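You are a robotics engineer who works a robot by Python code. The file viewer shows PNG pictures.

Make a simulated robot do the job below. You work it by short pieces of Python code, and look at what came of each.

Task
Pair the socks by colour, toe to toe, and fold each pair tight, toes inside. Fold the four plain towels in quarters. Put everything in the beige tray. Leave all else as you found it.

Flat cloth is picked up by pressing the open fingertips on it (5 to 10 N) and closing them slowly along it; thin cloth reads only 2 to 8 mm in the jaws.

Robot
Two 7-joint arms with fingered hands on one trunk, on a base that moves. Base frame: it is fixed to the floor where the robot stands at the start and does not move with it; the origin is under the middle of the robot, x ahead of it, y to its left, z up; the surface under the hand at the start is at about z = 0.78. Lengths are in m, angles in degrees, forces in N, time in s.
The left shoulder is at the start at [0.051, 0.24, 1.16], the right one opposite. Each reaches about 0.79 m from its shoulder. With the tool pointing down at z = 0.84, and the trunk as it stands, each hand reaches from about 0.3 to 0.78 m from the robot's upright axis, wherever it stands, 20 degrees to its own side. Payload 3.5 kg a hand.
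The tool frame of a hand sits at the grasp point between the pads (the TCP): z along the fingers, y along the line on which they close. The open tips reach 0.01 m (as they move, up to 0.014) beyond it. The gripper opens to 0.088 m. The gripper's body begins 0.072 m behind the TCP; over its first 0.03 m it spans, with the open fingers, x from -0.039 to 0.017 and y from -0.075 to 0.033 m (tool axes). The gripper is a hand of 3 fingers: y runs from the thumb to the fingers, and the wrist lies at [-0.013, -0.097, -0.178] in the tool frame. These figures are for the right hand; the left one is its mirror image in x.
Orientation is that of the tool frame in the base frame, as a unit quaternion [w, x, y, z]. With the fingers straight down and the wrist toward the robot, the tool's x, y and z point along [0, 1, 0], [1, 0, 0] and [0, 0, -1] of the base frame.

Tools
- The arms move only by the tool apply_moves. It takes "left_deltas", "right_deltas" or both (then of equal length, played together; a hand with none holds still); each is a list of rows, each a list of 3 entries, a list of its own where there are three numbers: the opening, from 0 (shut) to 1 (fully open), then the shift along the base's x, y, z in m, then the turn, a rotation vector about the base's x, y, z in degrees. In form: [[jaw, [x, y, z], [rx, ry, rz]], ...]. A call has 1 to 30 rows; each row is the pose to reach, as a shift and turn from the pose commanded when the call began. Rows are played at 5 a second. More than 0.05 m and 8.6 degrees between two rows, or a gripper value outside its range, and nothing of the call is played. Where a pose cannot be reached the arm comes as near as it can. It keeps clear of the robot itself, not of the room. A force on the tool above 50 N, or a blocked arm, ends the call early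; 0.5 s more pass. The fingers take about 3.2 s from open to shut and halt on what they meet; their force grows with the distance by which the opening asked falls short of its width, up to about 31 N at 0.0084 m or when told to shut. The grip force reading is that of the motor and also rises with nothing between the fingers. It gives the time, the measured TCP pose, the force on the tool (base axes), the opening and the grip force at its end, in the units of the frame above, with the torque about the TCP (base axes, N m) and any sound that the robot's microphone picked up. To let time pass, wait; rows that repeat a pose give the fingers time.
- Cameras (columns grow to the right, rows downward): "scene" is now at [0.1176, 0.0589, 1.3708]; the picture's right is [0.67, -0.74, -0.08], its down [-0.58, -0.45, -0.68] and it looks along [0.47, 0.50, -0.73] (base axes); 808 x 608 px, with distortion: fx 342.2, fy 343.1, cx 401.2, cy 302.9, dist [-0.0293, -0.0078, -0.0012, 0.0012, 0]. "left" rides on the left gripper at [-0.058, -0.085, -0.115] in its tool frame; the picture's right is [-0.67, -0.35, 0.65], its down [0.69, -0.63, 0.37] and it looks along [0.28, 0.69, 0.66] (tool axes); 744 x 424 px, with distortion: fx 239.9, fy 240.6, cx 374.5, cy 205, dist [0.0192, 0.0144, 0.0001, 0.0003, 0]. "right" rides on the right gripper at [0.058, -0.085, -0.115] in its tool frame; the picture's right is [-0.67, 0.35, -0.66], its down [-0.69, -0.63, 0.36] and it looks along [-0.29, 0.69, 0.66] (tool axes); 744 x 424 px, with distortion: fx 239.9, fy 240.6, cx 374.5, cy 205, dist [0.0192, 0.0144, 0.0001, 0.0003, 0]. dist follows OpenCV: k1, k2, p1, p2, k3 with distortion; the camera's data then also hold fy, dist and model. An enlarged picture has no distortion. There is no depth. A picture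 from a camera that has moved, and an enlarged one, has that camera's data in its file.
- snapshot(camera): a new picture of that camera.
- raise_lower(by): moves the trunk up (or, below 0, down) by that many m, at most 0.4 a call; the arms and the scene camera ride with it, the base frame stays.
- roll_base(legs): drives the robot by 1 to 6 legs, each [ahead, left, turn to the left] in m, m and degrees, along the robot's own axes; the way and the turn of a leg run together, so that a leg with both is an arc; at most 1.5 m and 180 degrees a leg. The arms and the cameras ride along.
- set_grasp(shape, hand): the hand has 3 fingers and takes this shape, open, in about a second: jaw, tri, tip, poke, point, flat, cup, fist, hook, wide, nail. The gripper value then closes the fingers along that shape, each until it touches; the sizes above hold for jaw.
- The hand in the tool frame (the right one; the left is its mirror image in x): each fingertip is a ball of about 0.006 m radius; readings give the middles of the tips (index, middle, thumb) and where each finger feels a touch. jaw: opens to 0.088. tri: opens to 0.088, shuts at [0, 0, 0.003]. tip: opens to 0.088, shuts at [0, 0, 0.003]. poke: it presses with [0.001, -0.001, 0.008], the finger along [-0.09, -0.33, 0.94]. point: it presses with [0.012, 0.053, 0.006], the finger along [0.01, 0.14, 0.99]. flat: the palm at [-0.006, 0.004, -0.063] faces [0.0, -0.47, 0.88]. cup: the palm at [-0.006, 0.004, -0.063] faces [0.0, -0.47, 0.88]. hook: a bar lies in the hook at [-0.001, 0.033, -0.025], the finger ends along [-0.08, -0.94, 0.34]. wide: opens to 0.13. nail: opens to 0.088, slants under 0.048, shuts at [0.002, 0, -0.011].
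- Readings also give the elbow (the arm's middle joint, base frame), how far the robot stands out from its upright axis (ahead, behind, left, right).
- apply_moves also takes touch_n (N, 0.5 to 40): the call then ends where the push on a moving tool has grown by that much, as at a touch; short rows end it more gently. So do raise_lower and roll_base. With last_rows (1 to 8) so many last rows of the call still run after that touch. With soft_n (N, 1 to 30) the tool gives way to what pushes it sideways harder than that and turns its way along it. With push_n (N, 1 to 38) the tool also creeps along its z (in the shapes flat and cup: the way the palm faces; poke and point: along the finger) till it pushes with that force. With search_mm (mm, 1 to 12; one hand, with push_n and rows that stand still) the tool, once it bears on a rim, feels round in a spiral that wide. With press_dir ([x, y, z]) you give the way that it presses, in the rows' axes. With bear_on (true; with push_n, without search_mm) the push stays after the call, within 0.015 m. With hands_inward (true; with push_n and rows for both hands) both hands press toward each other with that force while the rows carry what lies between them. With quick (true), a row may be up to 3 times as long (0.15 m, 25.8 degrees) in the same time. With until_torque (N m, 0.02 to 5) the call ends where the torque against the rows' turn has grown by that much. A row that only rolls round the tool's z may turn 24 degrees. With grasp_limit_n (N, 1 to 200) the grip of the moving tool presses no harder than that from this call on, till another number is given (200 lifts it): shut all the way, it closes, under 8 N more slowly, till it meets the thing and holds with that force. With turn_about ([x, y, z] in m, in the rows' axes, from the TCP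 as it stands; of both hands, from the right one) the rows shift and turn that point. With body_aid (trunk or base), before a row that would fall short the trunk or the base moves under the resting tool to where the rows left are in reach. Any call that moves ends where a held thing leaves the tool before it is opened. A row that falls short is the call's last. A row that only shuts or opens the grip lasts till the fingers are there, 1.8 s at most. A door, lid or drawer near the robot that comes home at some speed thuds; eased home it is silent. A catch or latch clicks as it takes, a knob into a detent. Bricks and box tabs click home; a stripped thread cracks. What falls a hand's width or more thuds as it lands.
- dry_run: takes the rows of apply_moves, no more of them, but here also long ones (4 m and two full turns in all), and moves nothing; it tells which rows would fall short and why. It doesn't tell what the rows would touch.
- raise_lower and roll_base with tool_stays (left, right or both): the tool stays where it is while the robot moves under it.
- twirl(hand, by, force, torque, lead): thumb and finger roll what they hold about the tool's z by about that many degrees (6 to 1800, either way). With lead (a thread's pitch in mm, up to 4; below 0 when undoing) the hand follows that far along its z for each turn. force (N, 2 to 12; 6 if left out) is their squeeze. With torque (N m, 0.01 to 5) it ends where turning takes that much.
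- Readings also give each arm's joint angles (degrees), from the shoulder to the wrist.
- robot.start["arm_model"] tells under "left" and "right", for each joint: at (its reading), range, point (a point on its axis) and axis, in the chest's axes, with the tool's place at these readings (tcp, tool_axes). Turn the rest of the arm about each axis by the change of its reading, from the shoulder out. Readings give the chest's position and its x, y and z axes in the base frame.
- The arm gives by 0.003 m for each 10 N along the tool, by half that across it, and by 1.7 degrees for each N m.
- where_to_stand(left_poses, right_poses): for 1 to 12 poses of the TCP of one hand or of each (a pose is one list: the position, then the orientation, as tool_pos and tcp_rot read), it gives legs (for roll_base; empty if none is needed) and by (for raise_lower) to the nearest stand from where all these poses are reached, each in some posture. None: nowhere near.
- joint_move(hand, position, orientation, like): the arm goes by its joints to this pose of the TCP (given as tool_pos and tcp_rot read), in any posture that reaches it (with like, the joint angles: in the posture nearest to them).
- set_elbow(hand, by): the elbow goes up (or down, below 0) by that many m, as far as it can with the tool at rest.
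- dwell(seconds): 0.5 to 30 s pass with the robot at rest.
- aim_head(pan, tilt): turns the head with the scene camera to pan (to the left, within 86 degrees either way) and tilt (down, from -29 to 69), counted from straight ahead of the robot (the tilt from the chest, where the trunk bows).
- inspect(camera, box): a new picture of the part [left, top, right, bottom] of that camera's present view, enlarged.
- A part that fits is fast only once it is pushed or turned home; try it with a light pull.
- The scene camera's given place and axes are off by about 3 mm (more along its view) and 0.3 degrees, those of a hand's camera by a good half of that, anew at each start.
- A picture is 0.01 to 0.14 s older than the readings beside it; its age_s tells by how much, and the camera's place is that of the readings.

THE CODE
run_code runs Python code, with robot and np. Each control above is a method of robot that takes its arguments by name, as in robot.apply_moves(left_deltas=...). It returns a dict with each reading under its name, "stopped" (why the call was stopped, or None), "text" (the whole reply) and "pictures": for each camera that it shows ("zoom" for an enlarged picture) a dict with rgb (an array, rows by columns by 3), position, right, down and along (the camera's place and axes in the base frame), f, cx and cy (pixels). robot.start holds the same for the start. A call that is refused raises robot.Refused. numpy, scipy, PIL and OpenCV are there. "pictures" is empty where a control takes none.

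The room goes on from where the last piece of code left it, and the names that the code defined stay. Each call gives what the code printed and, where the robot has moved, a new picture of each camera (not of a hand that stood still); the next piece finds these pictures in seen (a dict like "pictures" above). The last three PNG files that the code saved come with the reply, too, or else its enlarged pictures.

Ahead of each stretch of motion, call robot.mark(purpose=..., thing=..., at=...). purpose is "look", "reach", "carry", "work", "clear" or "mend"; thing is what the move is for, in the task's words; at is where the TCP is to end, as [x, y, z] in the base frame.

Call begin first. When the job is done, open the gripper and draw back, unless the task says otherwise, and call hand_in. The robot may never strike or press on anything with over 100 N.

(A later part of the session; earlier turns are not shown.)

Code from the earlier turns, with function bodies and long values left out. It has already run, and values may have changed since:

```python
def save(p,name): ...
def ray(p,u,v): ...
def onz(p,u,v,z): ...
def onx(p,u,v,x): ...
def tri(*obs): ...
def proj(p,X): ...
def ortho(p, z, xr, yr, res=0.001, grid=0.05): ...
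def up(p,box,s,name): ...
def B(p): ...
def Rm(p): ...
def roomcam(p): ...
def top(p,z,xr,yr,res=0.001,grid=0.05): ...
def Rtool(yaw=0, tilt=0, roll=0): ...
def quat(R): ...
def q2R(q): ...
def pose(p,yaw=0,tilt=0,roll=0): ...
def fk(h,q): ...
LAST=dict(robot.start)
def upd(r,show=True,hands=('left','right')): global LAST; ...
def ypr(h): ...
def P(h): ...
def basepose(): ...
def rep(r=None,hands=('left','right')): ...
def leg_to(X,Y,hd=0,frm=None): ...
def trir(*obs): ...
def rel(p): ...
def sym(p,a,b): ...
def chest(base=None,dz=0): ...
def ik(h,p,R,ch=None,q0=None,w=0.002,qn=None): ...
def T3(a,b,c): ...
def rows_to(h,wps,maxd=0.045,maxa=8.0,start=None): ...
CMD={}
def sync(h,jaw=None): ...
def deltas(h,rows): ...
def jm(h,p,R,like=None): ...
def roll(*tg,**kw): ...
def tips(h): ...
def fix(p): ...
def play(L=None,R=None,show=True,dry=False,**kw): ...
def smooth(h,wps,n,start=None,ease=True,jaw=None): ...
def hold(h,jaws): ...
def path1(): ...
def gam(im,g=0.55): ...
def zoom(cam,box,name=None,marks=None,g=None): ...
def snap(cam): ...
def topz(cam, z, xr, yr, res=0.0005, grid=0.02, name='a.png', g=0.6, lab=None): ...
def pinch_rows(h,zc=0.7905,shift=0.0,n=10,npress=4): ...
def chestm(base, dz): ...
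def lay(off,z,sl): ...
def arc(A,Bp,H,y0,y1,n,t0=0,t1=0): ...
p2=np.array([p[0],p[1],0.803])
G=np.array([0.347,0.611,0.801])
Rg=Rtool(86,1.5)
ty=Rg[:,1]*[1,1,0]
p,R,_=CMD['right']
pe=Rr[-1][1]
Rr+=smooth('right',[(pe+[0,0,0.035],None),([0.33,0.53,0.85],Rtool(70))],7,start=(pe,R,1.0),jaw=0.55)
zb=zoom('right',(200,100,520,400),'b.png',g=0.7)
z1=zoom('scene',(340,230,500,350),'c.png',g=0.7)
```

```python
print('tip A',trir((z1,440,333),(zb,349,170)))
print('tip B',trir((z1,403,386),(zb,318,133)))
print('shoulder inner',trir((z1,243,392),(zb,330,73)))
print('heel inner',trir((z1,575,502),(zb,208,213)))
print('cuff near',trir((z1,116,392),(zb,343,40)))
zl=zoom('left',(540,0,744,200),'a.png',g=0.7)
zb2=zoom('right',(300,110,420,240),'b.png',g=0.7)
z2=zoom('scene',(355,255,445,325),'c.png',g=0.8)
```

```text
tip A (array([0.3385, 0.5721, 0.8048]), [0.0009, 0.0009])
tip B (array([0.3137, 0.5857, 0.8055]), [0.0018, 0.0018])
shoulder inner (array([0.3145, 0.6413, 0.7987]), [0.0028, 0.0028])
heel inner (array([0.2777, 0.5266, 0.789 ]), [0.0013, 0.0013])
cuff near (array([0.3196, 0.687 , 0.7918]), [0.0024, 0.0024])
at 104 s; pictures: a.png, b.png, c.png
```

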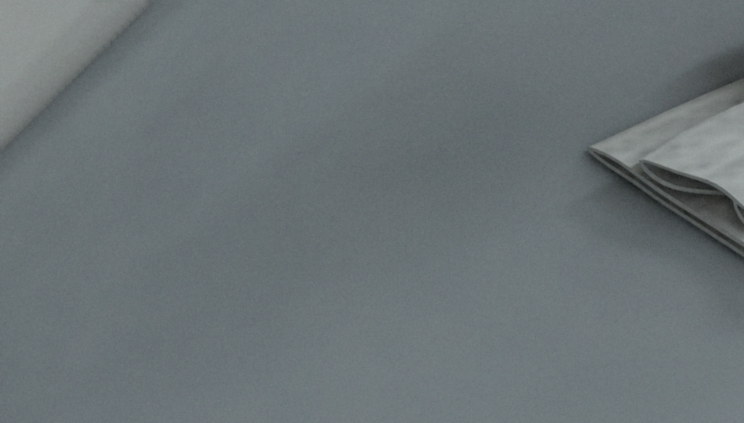

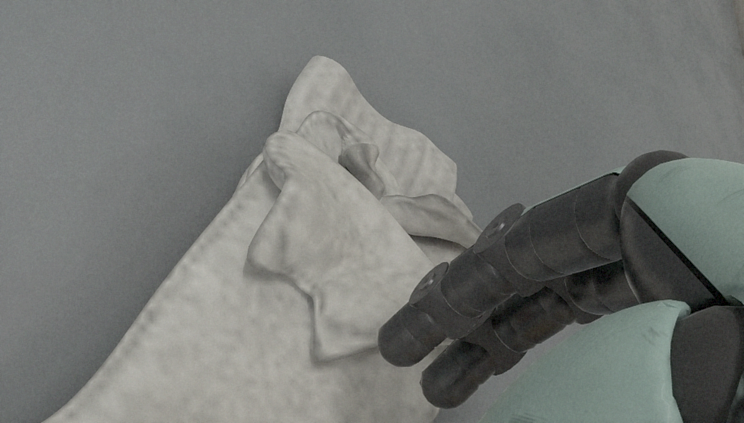

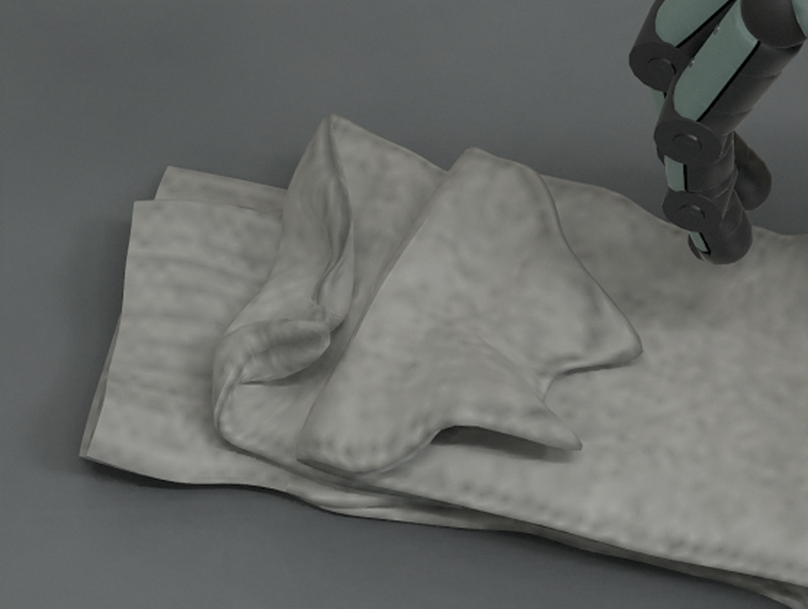

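```python
G=np.array([0.343,0.496,0.803])
robot.mark(purpose='reach',thing='heel end of the grey pair',at=list(B(G)))
Rr=smooth('right',[(G+[0,0.004,0.02],Rtool(72,3)),(G,None)],5,jaw=0.3)
r=play(None,Rr,show=False)
r=play(None,pinch_rows('right',zc=0.7925,shift=0.003,n=7),push_n=7)
z1=zoom('right',(240,120,480,340),'a.png',g=0.7)
za=topz('scene',0.79,(0.24,0.44),(0.46,0.76),res=0.0003,name='b.png',g=0.7)
```

```text
right p [0.3431 0.499  0.7947] ytr [71.9  3.   0. ] F [-0.5 -0.8  8.5] open 0.0075 grip 31.2 q [56.9, 46.9, -44.4, 87.7, 103.6, -68.8, -15.7] elb [0.09 0.22 0.97]
  t 108.9 base [-0.217  0.619  0.4  ] chest [-0.181  0.62   1.1  ] pitch 11.6 out [0.61, 0.26, 0.43, 0.48]
   left_mean force : [0.82, -0.23, 1.6]
   right_mean force : [-0.75, -0.21, 6.92]
   right joints allow a turn about the tool's z of : [160.0, -220.0]
at 109 s; pictures: scene, right, a.png, b.png
```

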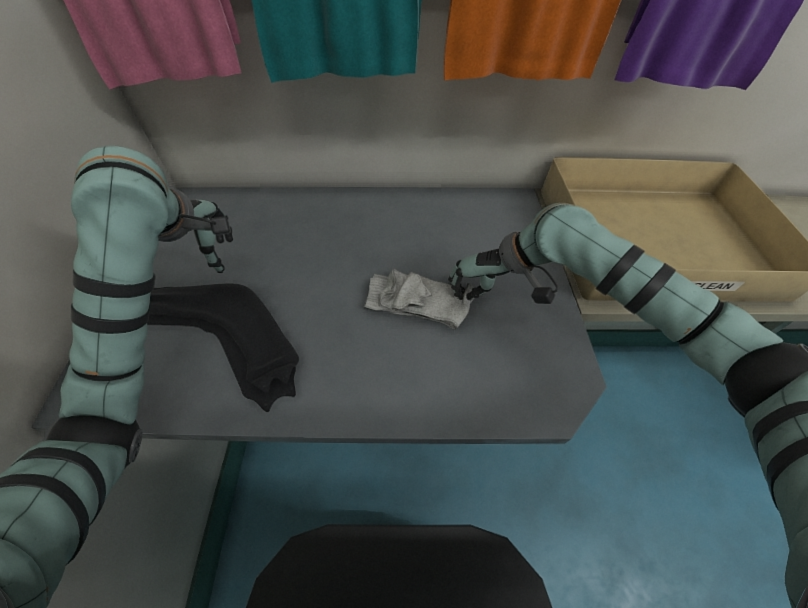

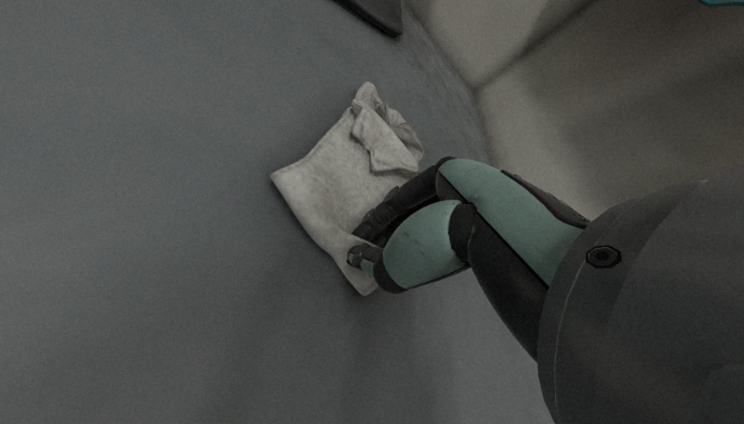

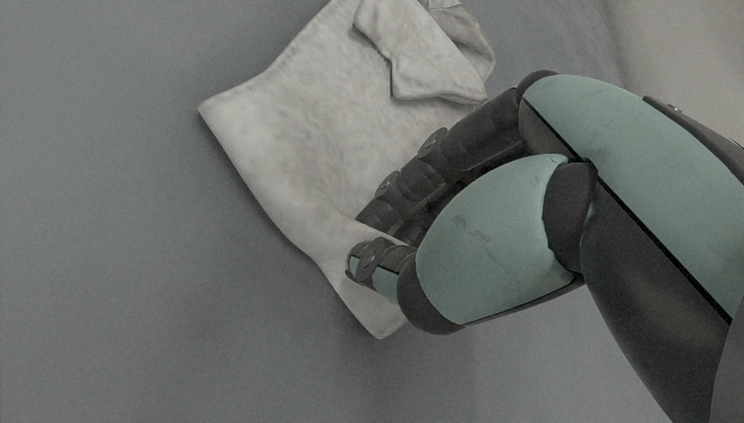

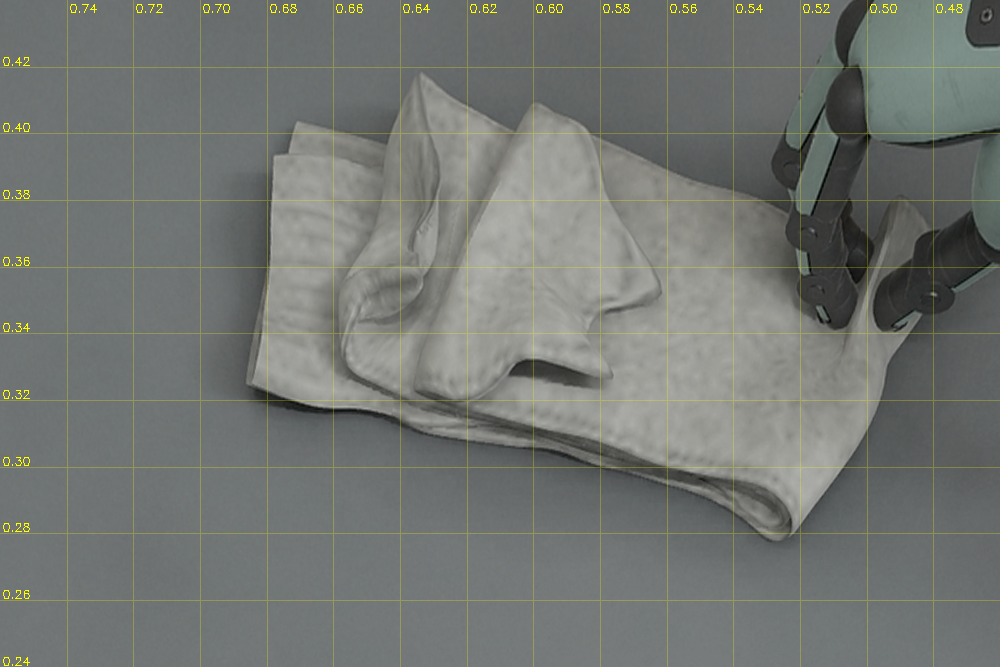

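```python
A=CMD['right'][0].copy();Bp=np.array([0.362,0.672,0.826])
robot.mark(purpose='work',thing='grey pair: fold over the toes',at=list(B(Bp)))
F2=arc(A,Bp,0.068,72,88,14,3,-3)
t=play(None,F2,dry=True)
r=play(None,F2[:7])
z1=zoom('scene',(340,230,500,350),'a.png',g=0.7)
```

```text
['every row is in reach']
  right p [0.3528 0.5855 0.8752] ytr [80.1  0.  -0.2] F [-1.1  0.3 -0.5] open 0.0055 grip 31.0 q [73.8, 38.6, -49.2, 82.5, 109.9, -79.7, -7.5] elb [0.15 0.28 1.01]
  t 111.1 base [-0.217  0.619  0.4  ] chest [-0.179  0.621  1.1  ] pitch 11.6 out [0.61, 0.26, 0.43, 0.42]
   right joints allow a turn about the tool's z of : [130.0, -70.0]
at 112 s; pictures: scene, right, a.png
```

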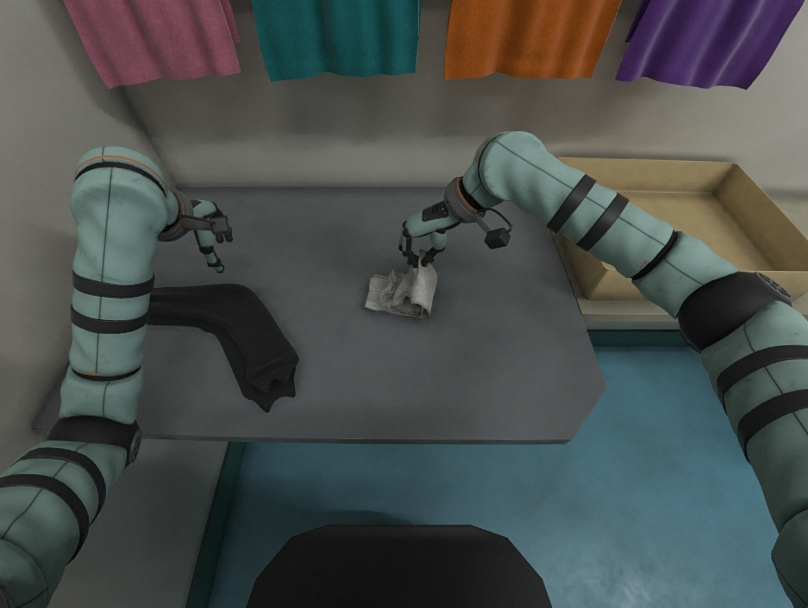

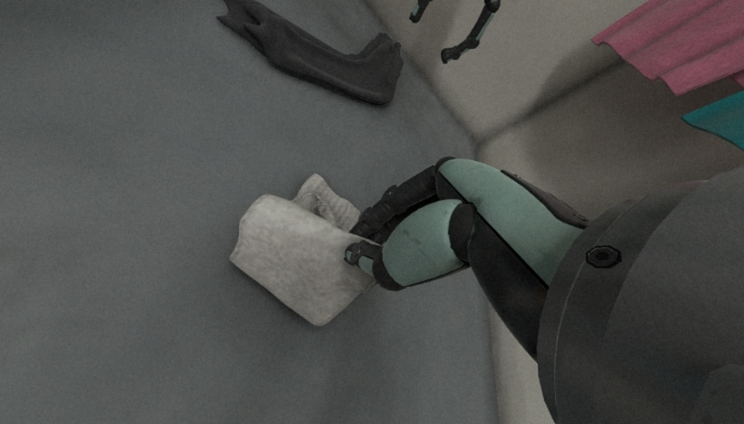

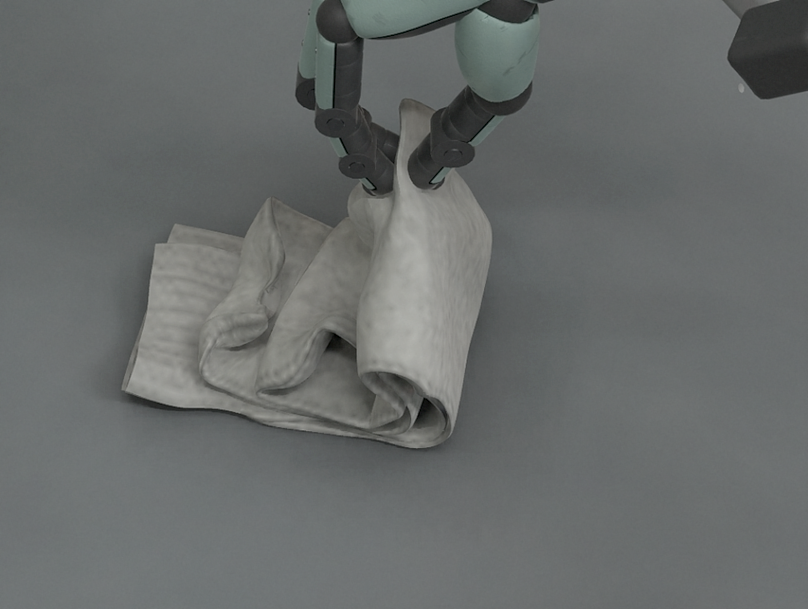

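```python
r=play(None,F2[7:])
z1=zoom('scene',(340,230,500,350),'a.png',g=0.7)
zb=zoom('right',(200,100,520,400),'b.png',g=0.7)
```

```text
right p [0.363  0.6711 0.8222] ytr [88.  -3.1  0. ] F [-1.3  0.1  0. ] open 0.0055 grip 30.7 q [78.6, 19.8, -52.9, 59.9, 107.3, -79.7, -19.7] elb [0.16 0.38 1.  ]
  t 114.3 base [-0.217  0.619  0.4  ] chest [-0.179  0.621  1.1  ] pitch 11.6 out [0.64, 0.26, 0.43, 0.31]
   right joints allow a turn about the tool's z of : [150.0, -30.0]
at 116 s; pictures: scene, right, a.png, b.png
```

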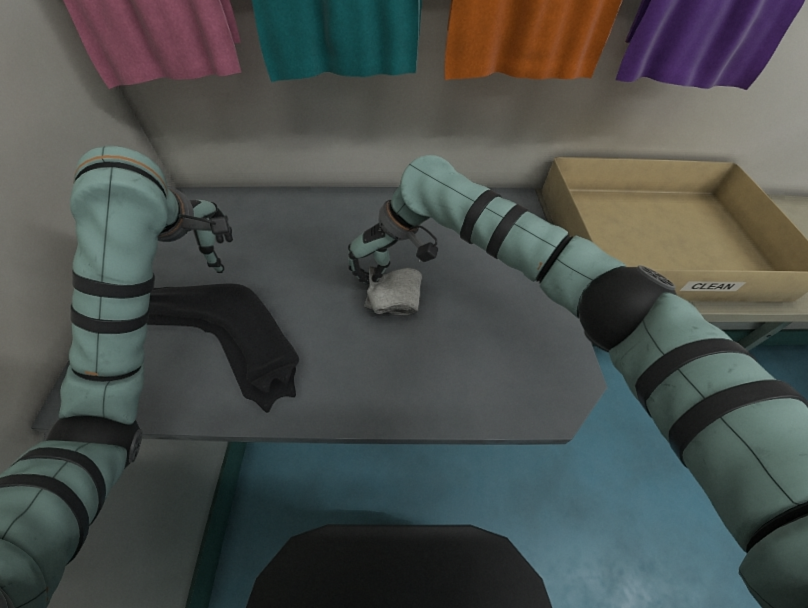

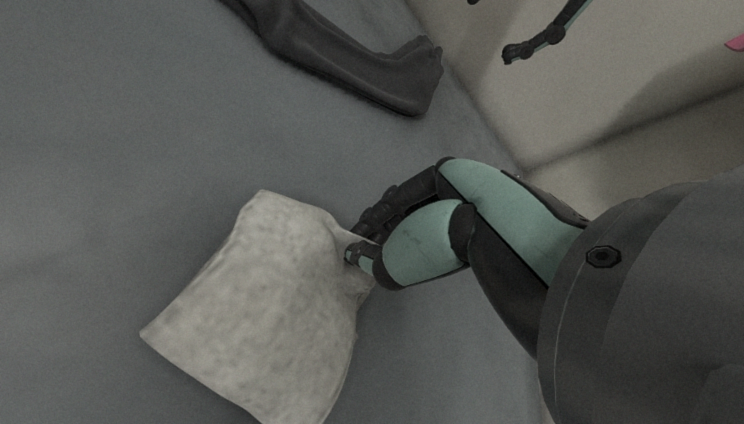

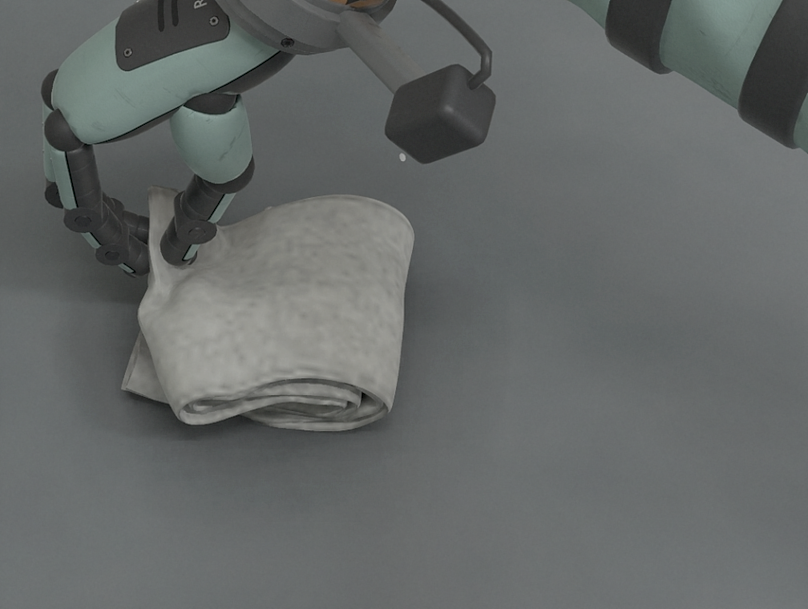

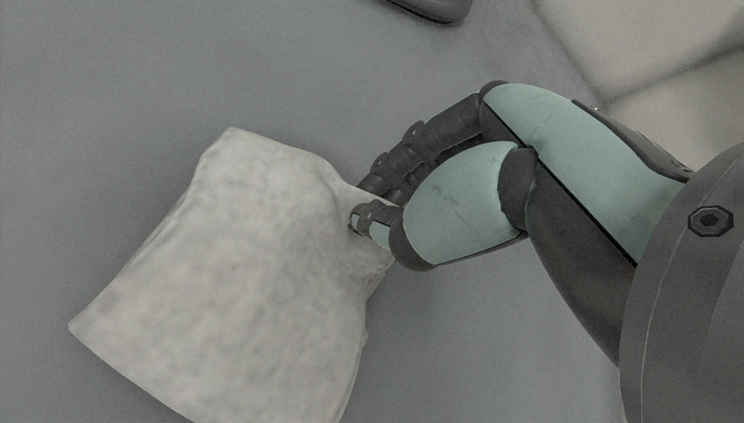

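```python
robot.mark(purpose='clear',thing='grey pair',at=list(B([0.33,0.62,0.90])))
p,R,_=CMD['right'];p2=np.array([p[0],p[1]+0.006,0.811]);ty=R[:,1]*[1,1,0]
Rr=[(0.0,(p+p2)/2,R),(0.0,p2,R)]+[(j,p2+ty*0.04*max(0,j-0.05),R) for j in (0.08,0.16,0.24,0.3)]
Rr+=[Rr[-1]];pe=Rr[-1][1]
Rr+=smooth('right',[(pe+[0,0,0.045],None),([0.30,0.67,0.89],Rtool(60))],7,start=(pe,R,0.3),jaw=0.45)
r=play(None,Rr)
za=topz('scene',0.80,(0.26,0.44),(0.54,0.74),res=0.0003,name='a.png',g=0.7)
z1=zoom('scene',(340,240,460,330),'b.png',g=0.7)
za=topz('scene',0.788,(0.10,0.44),(0.74,1.19),res=0.0004,name='c.png')
blk=[([0.17,0.825,0.79],36),([0.25,0.94,0.88],60),([0.33,1.07,0.81],86),([0.335,0.93,0.79],74),([0.33,1.11,0.82],90)]
print(robot.where_to_stand(left_poses=[pose(p,y) for p,y in blk])['text'])
print(robot.where_to_stand(right_poses=[pose(p,y) for p,y in blk])['text'])
```

```text
right p [0.3001 0.6691 0.8865] ytr [60.3  0.1  0.1] F [ 0.9  0.1 -0.1] open 0.0397 grip 0.0 q [79.1, 34.5, -59.1, 98.0, 86.1, -74.6, 37.8] elb [0.16 0.31 1.03]
  t 120.5 base [-0.217  0.619  0.4  ] chest [-0.18   0.621  1.101] pitch 11.6 out [0.61, 0.26, 0.43, 0.37]
   right joints allow a turn about the tool's z of : [110.0, -110.0]
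legs: []
by: 0.0
legs: [[0.15, 0.0, 0.0], [0.0, 0.0, 60.0]]
by: 0.0
at 120 s; pictures: scene, right, a.png, b.png, c.png
```

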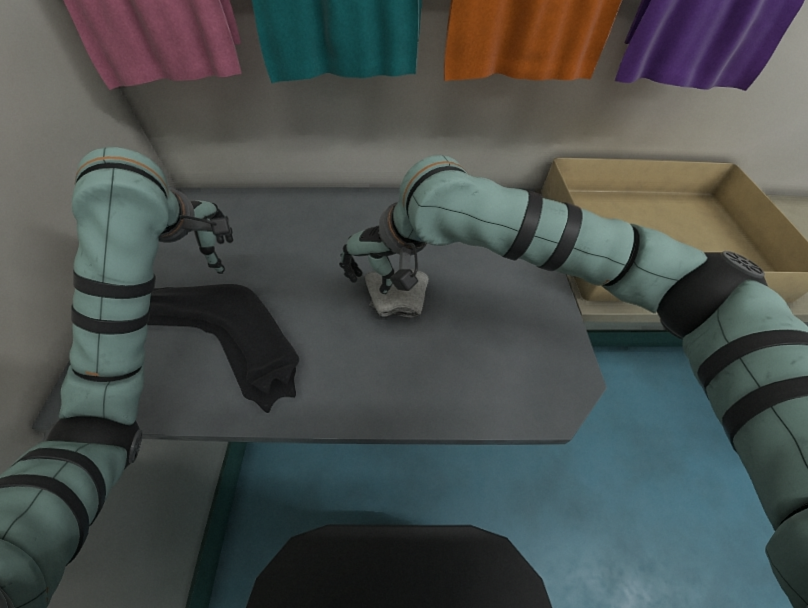

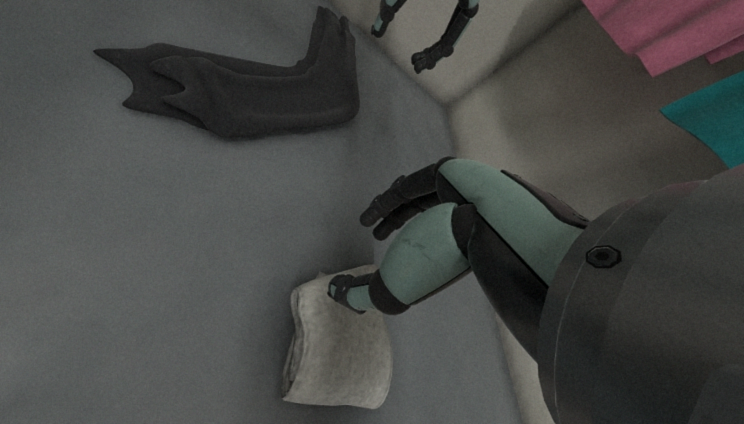

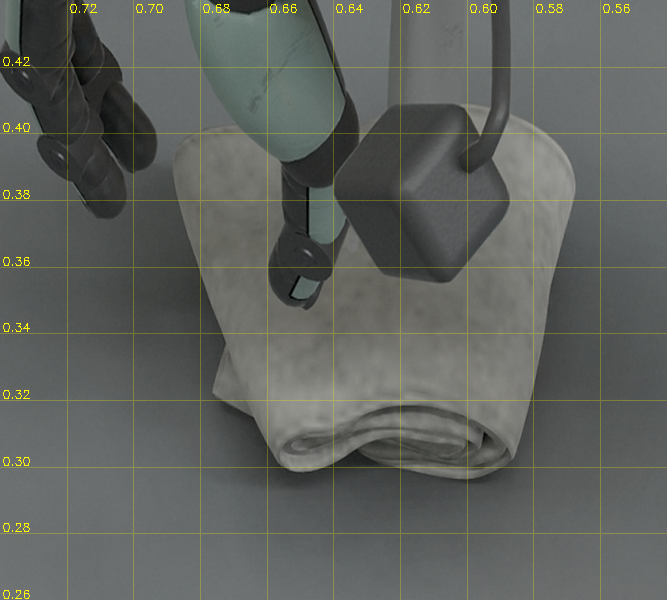

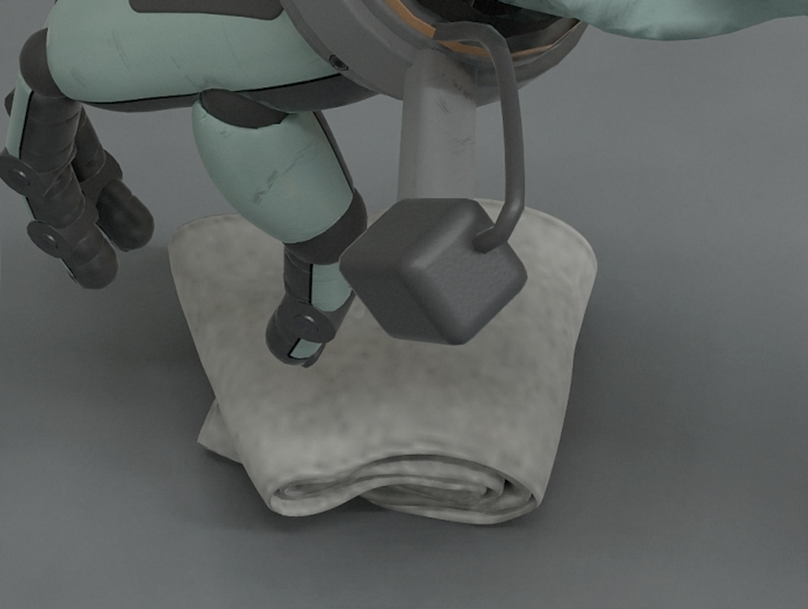

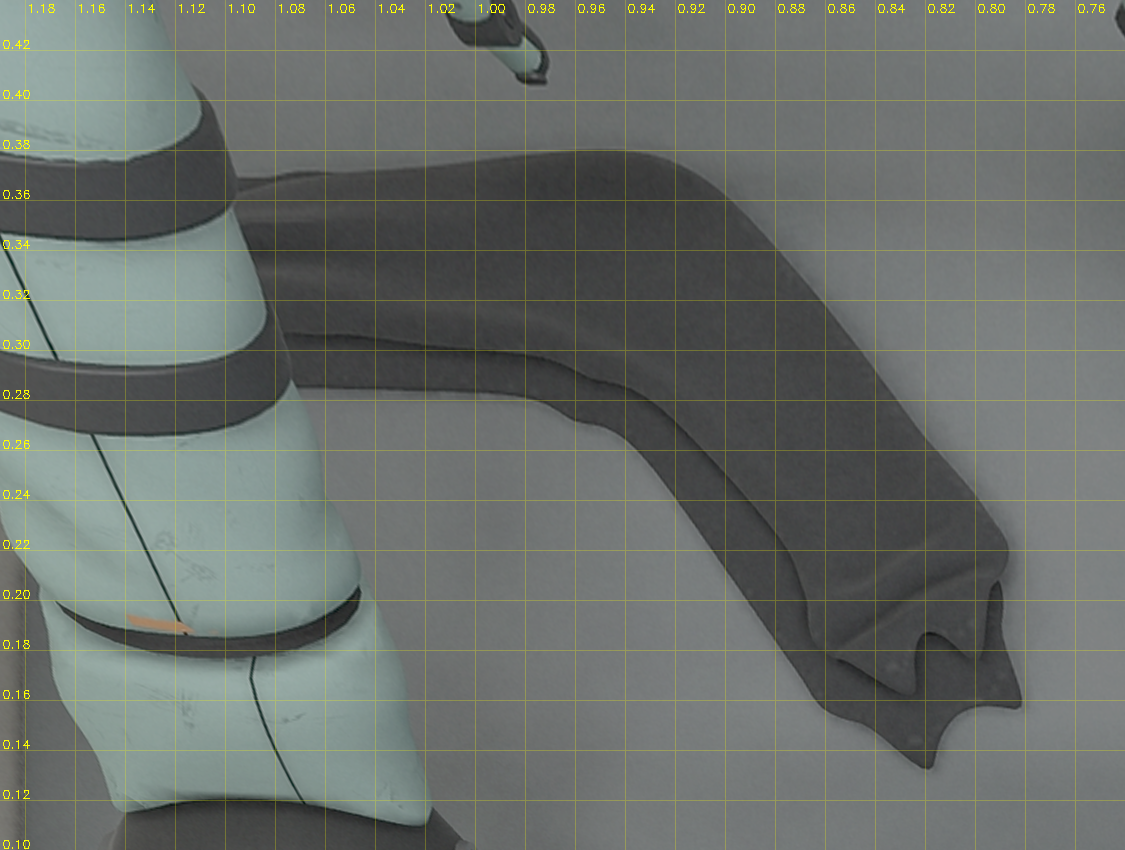

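```python
G=np.array([0.172,0.818,0.802]);Rg=Rtool(33,2)
Lr=smooth('left',[(G+[0.01,0.005,0.045],Rg),(G,None)],9,jaw=0.51)
A=np.array([0.184,0.826,0.791]);Bp=np.array([0.328,1.066,0.808])
F1=arc(A,Bp,0.10,33,84,16,2,0)
t=play(Lr+F1,None,dry=True)
q=LAST['left_joint angles']
for j,p,R in (Lr+F1)[::3]:
    o=ik('left',p,R,None,q,0.02);q=o[0];print(p.round(3),*o)
```

```text
['left hand would fall short: row 7, 8, 9, 10, 11, 12, 13, 14 (row 7: joint 4, 7 at its end (1 is at the shoulder); short by 0.019 m and 2.0 degrees; another posture of the arm reaches the last pose; with body_aid the robot looks for a place from which the rows are in reach)']
[0.318 0.889 0.909] [  40.8   27.2    1.2  118.3   72.3 -143.7   84.7] 0.0 0.0 [0.05 0.97 0.88]
[0.225 0.844 0.886] [  42.1   51.1  -28.5  138.4   95.3 -155.5  145.1] 0.0001 0.0 [0.03 1.06 0.94]
[0.179 0.821 0.839] [  45.3   53.8  -48.3  141.    92.6 -156.5  169. ] 0.011 2.5 [0.04 1.06 0.95]
[0.185 0.828 0.811] [  38.2   49.   -46.3  138.7   86.4 -161.   169. ] 0.0016 0.7 [0.02 1.05 0.92]
[0.205 0.861 0.864] [  86.5   73.7  -86.6  139.    90.6 -118.4  169. ] 0.0059 3.0 [0.08 1.08 1.13]
[0.242 0.923 0.896] [  90.    80.1  -85.2  131.2   98.3 -119.2  168.1] 0.0 0.0 [0.05 1.1  1.15]
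[0.284 0.992 0.895] [  87.7   82.7  -83.9  116.4   97.9 -114.1  160.4] 0.0 0.0 [0.04 1.11 1.15]
[0.316 1.046 0.862] [  83.4   79.2  -84.3  100.5   95.1 -108.3  156.6] 0.0 0.0 [0.05 1.1  1.13]
[0.328 1.066 0.808] [  78.5   73.1  -85.6   89.4   91.6 -103.2  157.6] 0.0 0.0 [0.07 1.09 1.1 ]
at 120 s; pictures: scene
```

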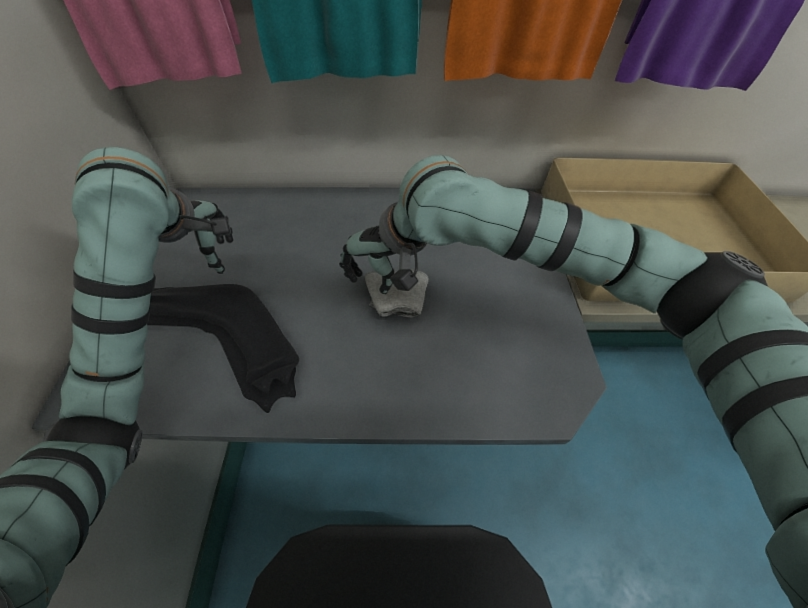

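```python
def follow(h,rows,q,ch=None,step=2,w=0.02,pr=True,off=(0,0,0)):
    worst=0;out=[]
    for j,p,R in rows[::step]+[rows[-1]]:
        o=ik(h,p+np.array(off),R,ch,q,w);q=o[0];worst=max(worst,o[1]);out.append(o)
        if pr: print('  ',p.round(3),*o)
    return worst,out
F2b=arc(np.array([0.33,0.915,0.794]),np.array([0.33,1.105,0.815]),0.07,70,80,14,3,-3)
for bb in ((-0.28,0.57,0),(-0.29,0.60,-8)):
    chh=chest(bb);print(bb)
    w_,o=follow('left',[Lr[-1]]+F1+F2b,[15,5,-15,130,20,-130,90],chh,3)
```

```text
(-0.28, 0.57, 0)
   [0.172 0.818 0.802] [  17.7    7.3   -6.1  129.4   28.5 -132.    84. ] 0.0 0.0 [-0.14  0.84  0.8 ]
   [0.196 0.846 0.848] [  28.1    1.8    4.3  127.2   29.7 -143.2   83.6] 0.0 0.0 [-0.09  0.81  0.81]
   [0.228 0.9   0.889] [  40.2    3.    16.1  119.2   29.  -149.4   85.2] 0.0 0.0 [-0.03  0.81  0.84]
   [0.27  0.969 0.899] [  47.6   12.3   21.9  103.3   26.6 -144.7   90. ] 0.0 0.0 [0.01 0.85 0.87]
   [0.307 1.031 0.876] [  51.2   21.7   21.5   83.6   22.5 -133.    96. ] 0.0 0.0 [0.03 0.89 0.9 ]
   [0.327 1.064 0.827] [  52.8   26.4   18.3   66.5   17.9 -120.4  102. ] 0.0 0.0 [0.03 0.91 0.92]
   [0.33  0.924 0.825] [  49.9   11.7   10.6   81.5   14.4 -128.8  104.6] 0.0 0.0 [0.02 0.84 0.88]
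   [0.33  0.969 0.863] [  53.6   15.6   16.6   80.9   17.4 -132.4  101.4] 0.0 0.0 [0.04 0.85 0.9 ]
   [0.33  1.031 0.875] [  55.5   23.1   20.6   74.7   20.5 -129.4   97.8] 0.0 0.0 [0.04 0.89 0.92]
   [0.33  1.084 0.856] [  55.5   30.    20.9   65.    21.6 -120.5   95. ] 0.0 0.0 [0.04 0.92 0.94]
   [0.33  1.105 0.815] [  54.    32.5   18.6   57.    20.4 -110.6   94.5] 0.0 0.0 [0.03 0.93 0.94]
   [0.33  1.105 0.815] [  54.    32.5   18.6   57.    20.4 -110.6   94.5] 0.0 0.0 [0.03 0.93 0.94]
(-0.29, 0.6, -8)
   [0.172 0.818 0.802] [  14.     5.8   -2.2  133.2   26.4 -134.6   86.3] 0.0 0.0 [-0.13  0.84  0.8 ]
   [0.196 0.846 0.848] [  25.3    0.5    9.   131.6   27.8 -146.    84.9] 0.0 0.0 [-0.08  0.81  0.81]
   [0.228 0.9   0.889] [  38.     2.3   21.9  124.5   27.4 -152.7   85.5] 0.0 0.0 [-0.02  0.8   0.84]
   [0.27  0.969 0.899] [  44.5   12.2   28.8  109.5   25.5 -148.7   89.9] 0.0 0.0 [0.02 0.84 0.86]
   [0.307 1.031 0.876] [  46.3   22.    29.5   91.2   21.9 -137.9   96.2] 0.0 0.0 [0.04 0.89 0.89]
   [0.327 1.064 0.827] [  46.    26.8   27.1   75.9   17.8 -126.3  102.5] 0.0 0.0 [0.04 0.91 0.9 ]
   [0.33  0.924 0.825] [  45.4   12.3   17.3   88.3   13.5 -133.1  105.2] 0.0 0.0 [0.03 0.84 0.87]
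   [0.33  0.969 0.863] [  49.    16.3   23.7   88.3   16.5 -137.   101.6] 0.0 0.0 [0.05 0.85 0.89]
   [0.33  1.031 0.875] [  50.1   23.7   28.7   83.1   20.  -134.9   98.1] 0.0 0.0 [0.06 0.89 0.9 ]
   [0.33  1.084 0.856] [  48.5   30.5   30.1   74.8   21.8 -127.1   95.8] 0.0 0.0 [0.05 0.92 0.91]
   [0.33  1.105 0.815] [  45.6   33.    28.4   68.    21.  -117.9   95.7] 0.0 0.0 [0.04 0.94 0.91]
   [0.33  1.105 0.815] [  45.6   33.    28.4   68.    21.  -117.9   95.7] 0.0 0.0 [0.04 0.94 0.91]
at 120 s; pictures: none, as the robot has not moved
```

```python
robot.mark(purpose='reach',thing='toes of the black pair',at=list(B(G)))
r=roll((-0.28,0.57,0))
Lr=smooth('left',[(G+[0.01,0.005,0.045],Rg),(G,None)],8,jaw=0.51)
t=play(Lr+F1,None,dry=True)
w_,o=follow('left',Lr+F1,LAST['left_joint angles'],None,3)
```

```text
left p [0.2806 0.8468 0.9097] ytr [ 9.2  0.1 -0.2] F [-0.2 -0.7  0.1] open 0.0505 grip 0.0 q [42.7, 29.2, 1.9, 113.2, 70.2, -136.4, 76.9] elb [-0.01  0.93  0.89]
  right p [0.2382 0.6156 0.8861] ytr [59.6 -0.1 -0. ] F [-0.7  0.7 -0.6] open 0.0397 grip 0.1 q [79.2, 34.4, -59.2, 97.9, 86.0, -74.7, 37.9] elb [0.1  0.26 1.03]
  t 122.1 base [-0.277  0.574 -0.3  ] chest [-0.242  0.572  1.101] pitch 11.6 out [0.61, 0.26, 0.43, 0.37]
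['every row is in reach']
   [0.265 0.844 0.908] [  40.7   28.     1.7  116.7   70.5 -140.4   81.9] 0.0 0.0 [-0.01  0.92  0.88]
   [0.199 0.829 0.873] [  30.5   14.1    0.   130.2   58.9 -155.7   96.2] 0.0 0.0 [-0.07  0.86  0.83]
   [0.173 0.819 0.814] [  21.    19.4  -11.5  130.6   45.7 -142.8  103.5] 0.0 0.0 [-0.11  0.89  0.82]
   [0.189 0.835 0.83 ] [  24.6   16.6   -6.5  128.    47.  -147.7  104. ] 0.0 0.0 [-0.1   0.88  0.82]
   [0.216 0.879 0.878] [  35.     9.8    7.3  122.9   47.5 -160.1  102.9] 0.0 0.0 [-0.05  0.84  0.83]
   [0.256 0.946 0.9  ] [  43.3   16.8   14.4  109.2   46.  -158.1  105.8] 0.0 0.0 [-0.    0.87  0.87]
   [0.296 1.013 0.887] [  47.5   27.8   13.    90.2   41.7 -144.6  108.8] 0.0 0.0 [0.01 0.92 0.9 ]
   [0.323 1.057 0.846] [  50.4   33.8    7.9   71.5   35.7 -128.7  111.3] 0.0 0.0 [0.02 0.94 0.93]
   [0.328 1.066 0.808] [  50.9   34.3    4.6   63.    32.2 -120.6  113.7] 0.0 0.0 [0.03 0.94 0.93]
at 122 s; pictures: scene, right, left
```

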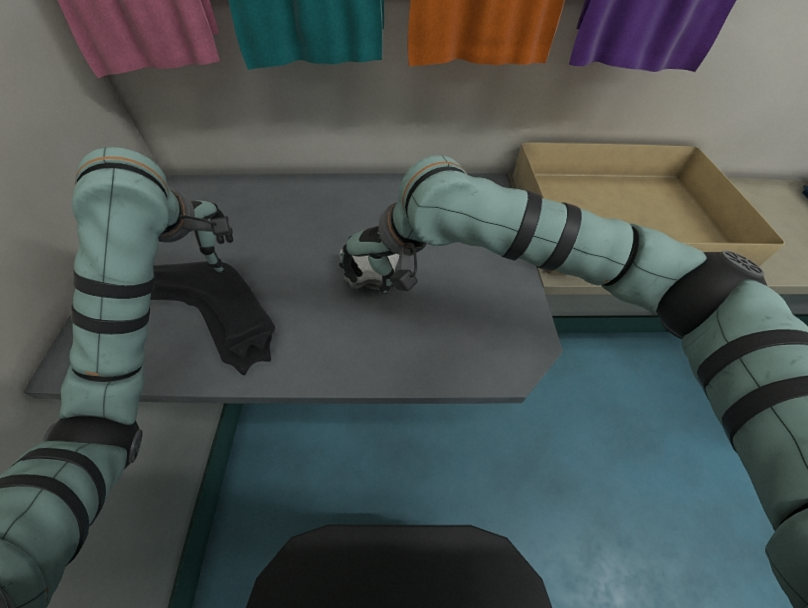

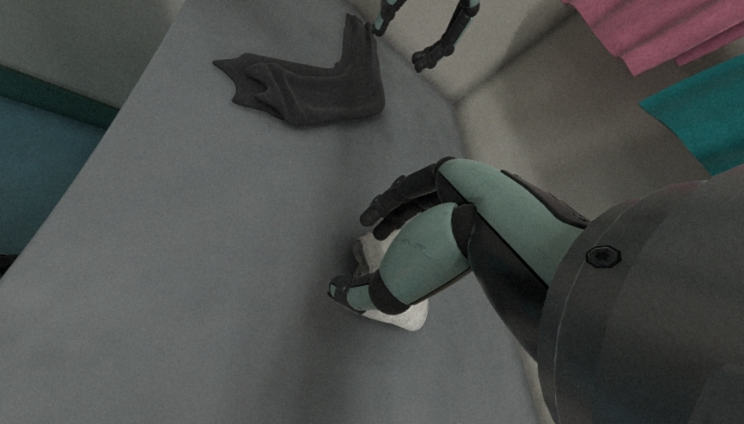

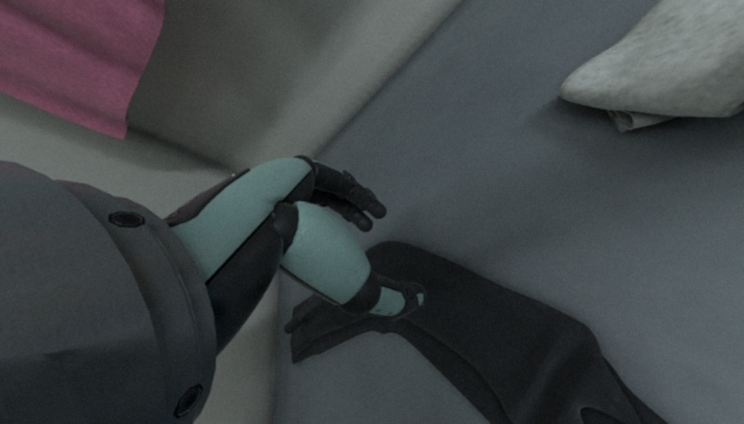

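```python
Rr=smooth('right',[([0.30,0.53,0.885],Rtool(5))],10,jaw=0.45)
r=play(Lr,Rr)
zl=zoom('left',(260,120,520,380),'a.png',g=0.55)
```

```text
left p [0.1721 0.8177 0.8026] ytr [33.   1.9 -0.1] F [0.6 0.3 1. ] open 0.0444 grip 0.1 q [21.5, 26.7, -16.8, 130.4, 50.1, -141.9, 112.2] elb [-0.11  0.93  0.83]
  right p [0.2997 0.5305 0.8853] ytr [ 5.3 -0.1  0.1] F [-1.2  0.6 -0.5] open 0.0397 grip 0.1 q [81.5, 38.8, -63.1, 98.8, 74.1, -97.8, 99.8] elb [0.1  0.24 1.05]
  t 125.1 base [-0.277  0.574 -0.3  ] chest [-0.242  0.571  1.101] pitch 11.6 out [0.63, 0.26, 0.43, 0.39]
   left joints allow a turn about the tool's z of : [330.0, -50.0]
   right joints allow a turn about the tool's z of : [90.0, -140.0]
at 125 s; pictures: scene, right, left, a.png
```

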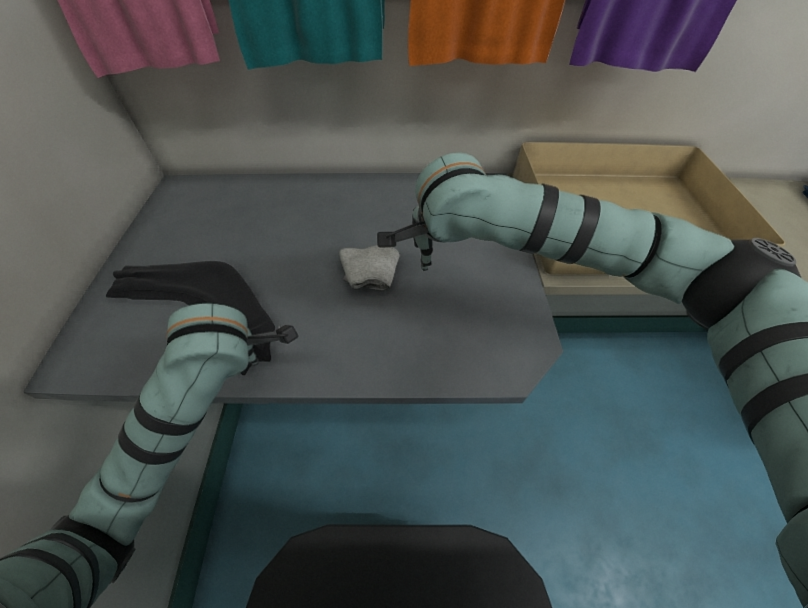

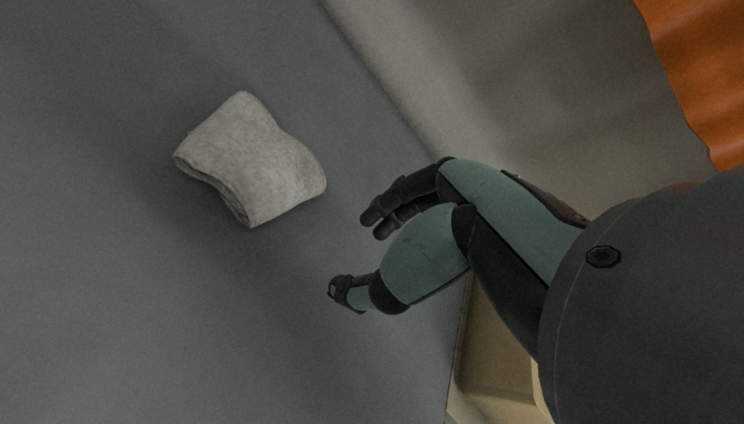

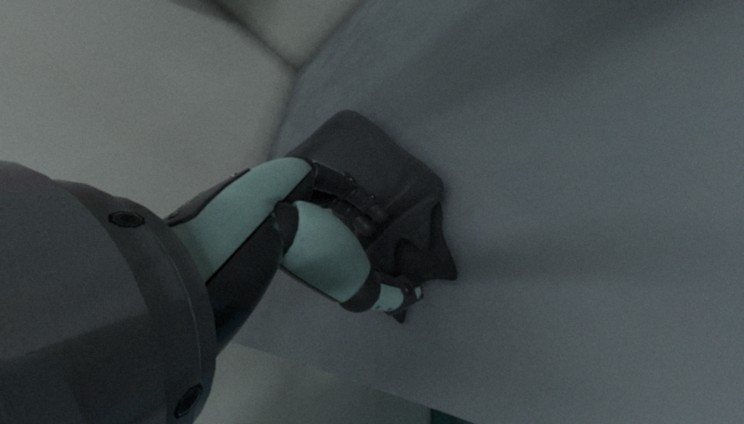

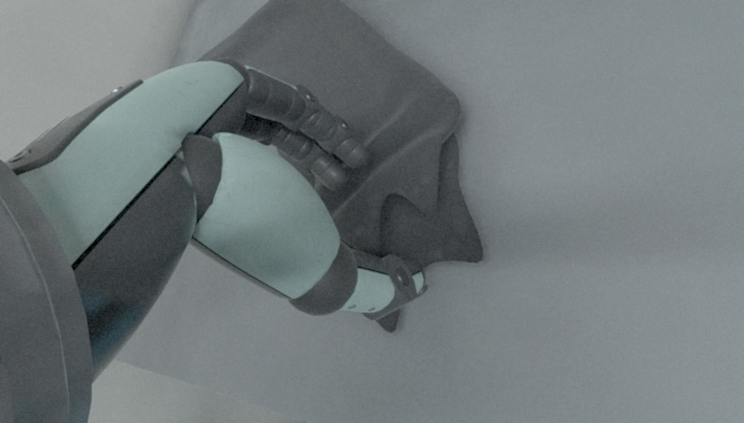

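```python
r=play(pinch_rows('left',zc=0.7915,shift=0.014,n=11),None,push_n=8)
zl=zoom('left',(260,120,520,380),'a.png',g=0.55)
```

```text
left p [0.1841 0.8254 0.7915] ytr [33.1  2.4 -0.2] F [0. 0. 8.] open 0.0035 grip 30.9 q [22.1, 30.0, -17.8, 127.0, 47.8, -134.8, 110.2] elb [-0.11  0.94  0.84]
  t 129.0 base [-0.277  0.574 -0.3  ] chest [-0.243  0.571  1.101] pitch 11.5 out [0.63, 0.26, 0.44, 0.39]
   left_mean force : [0.38, -0.36, 7.25]
   right_mean force : [-1.43, 0.23, -0.61]
   left joints allow a turn about the tool's z of : [330.0, -60.0]
at 129 s; pictures: scene, left, a.png
```

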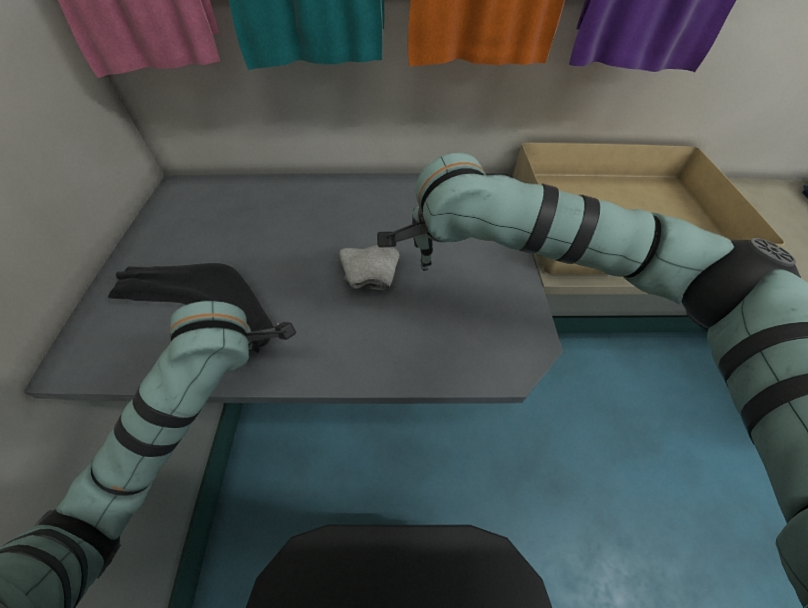

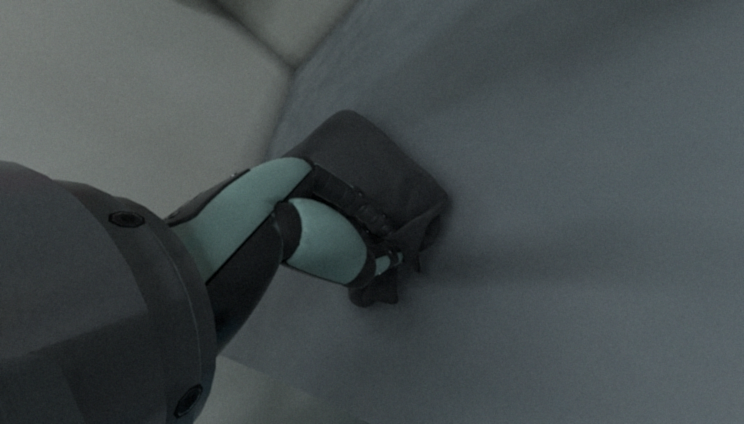

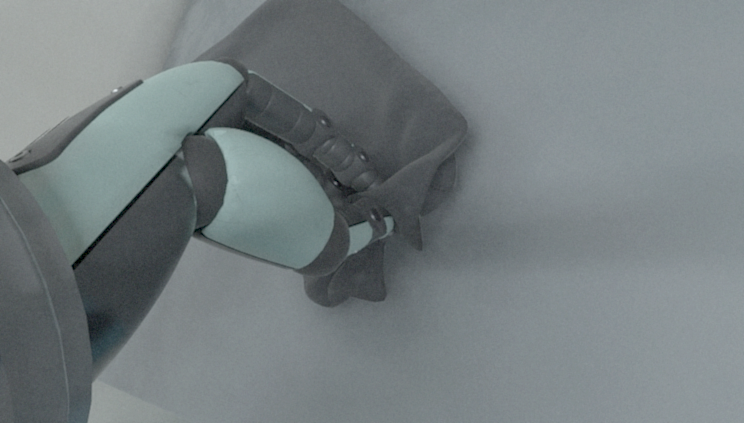

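```python
A=CMD['left'][0].copy();Bp=np.array([0.324,1.060,0.812])
robot.mark(purpose='work',thing='black pair: fold toes over',at=list(B(Bp)))
F1=arc(A,Bp,0.095,33,84,16,2,0)
t=play(F1,None,dry=True)
r=play(F1[:7],None)
zl=zoom('left',(260,120,600,420),'a.png',g=0.55)
zr=zoom('right',(0,0,260,180),'b.png',g=0.55)
```

```text
['every row is in reach']
  left p [0.2399 0.9199 0.8893] ytr [54.4  0.5  0.2] F [ 0.2 -0.4 -0.6] open 0.0009 grip 30.7 q [40.8, 12.3, 13.1, 115.2, 47.0, -161.6, 105.2] elb [-0.02  0.85  0.85]
  t 131.2 base [-0.277  0.574 -0.3  ] chest [-0.242  0.571  1.101] pitch 11.6 out [0.63, 0.26, 0.39, 0.39]
   left joints allow a turn about the tool's z of : [180.0, -100.0]
at 131 s; pictures: scene, left, a.png, b.png
```

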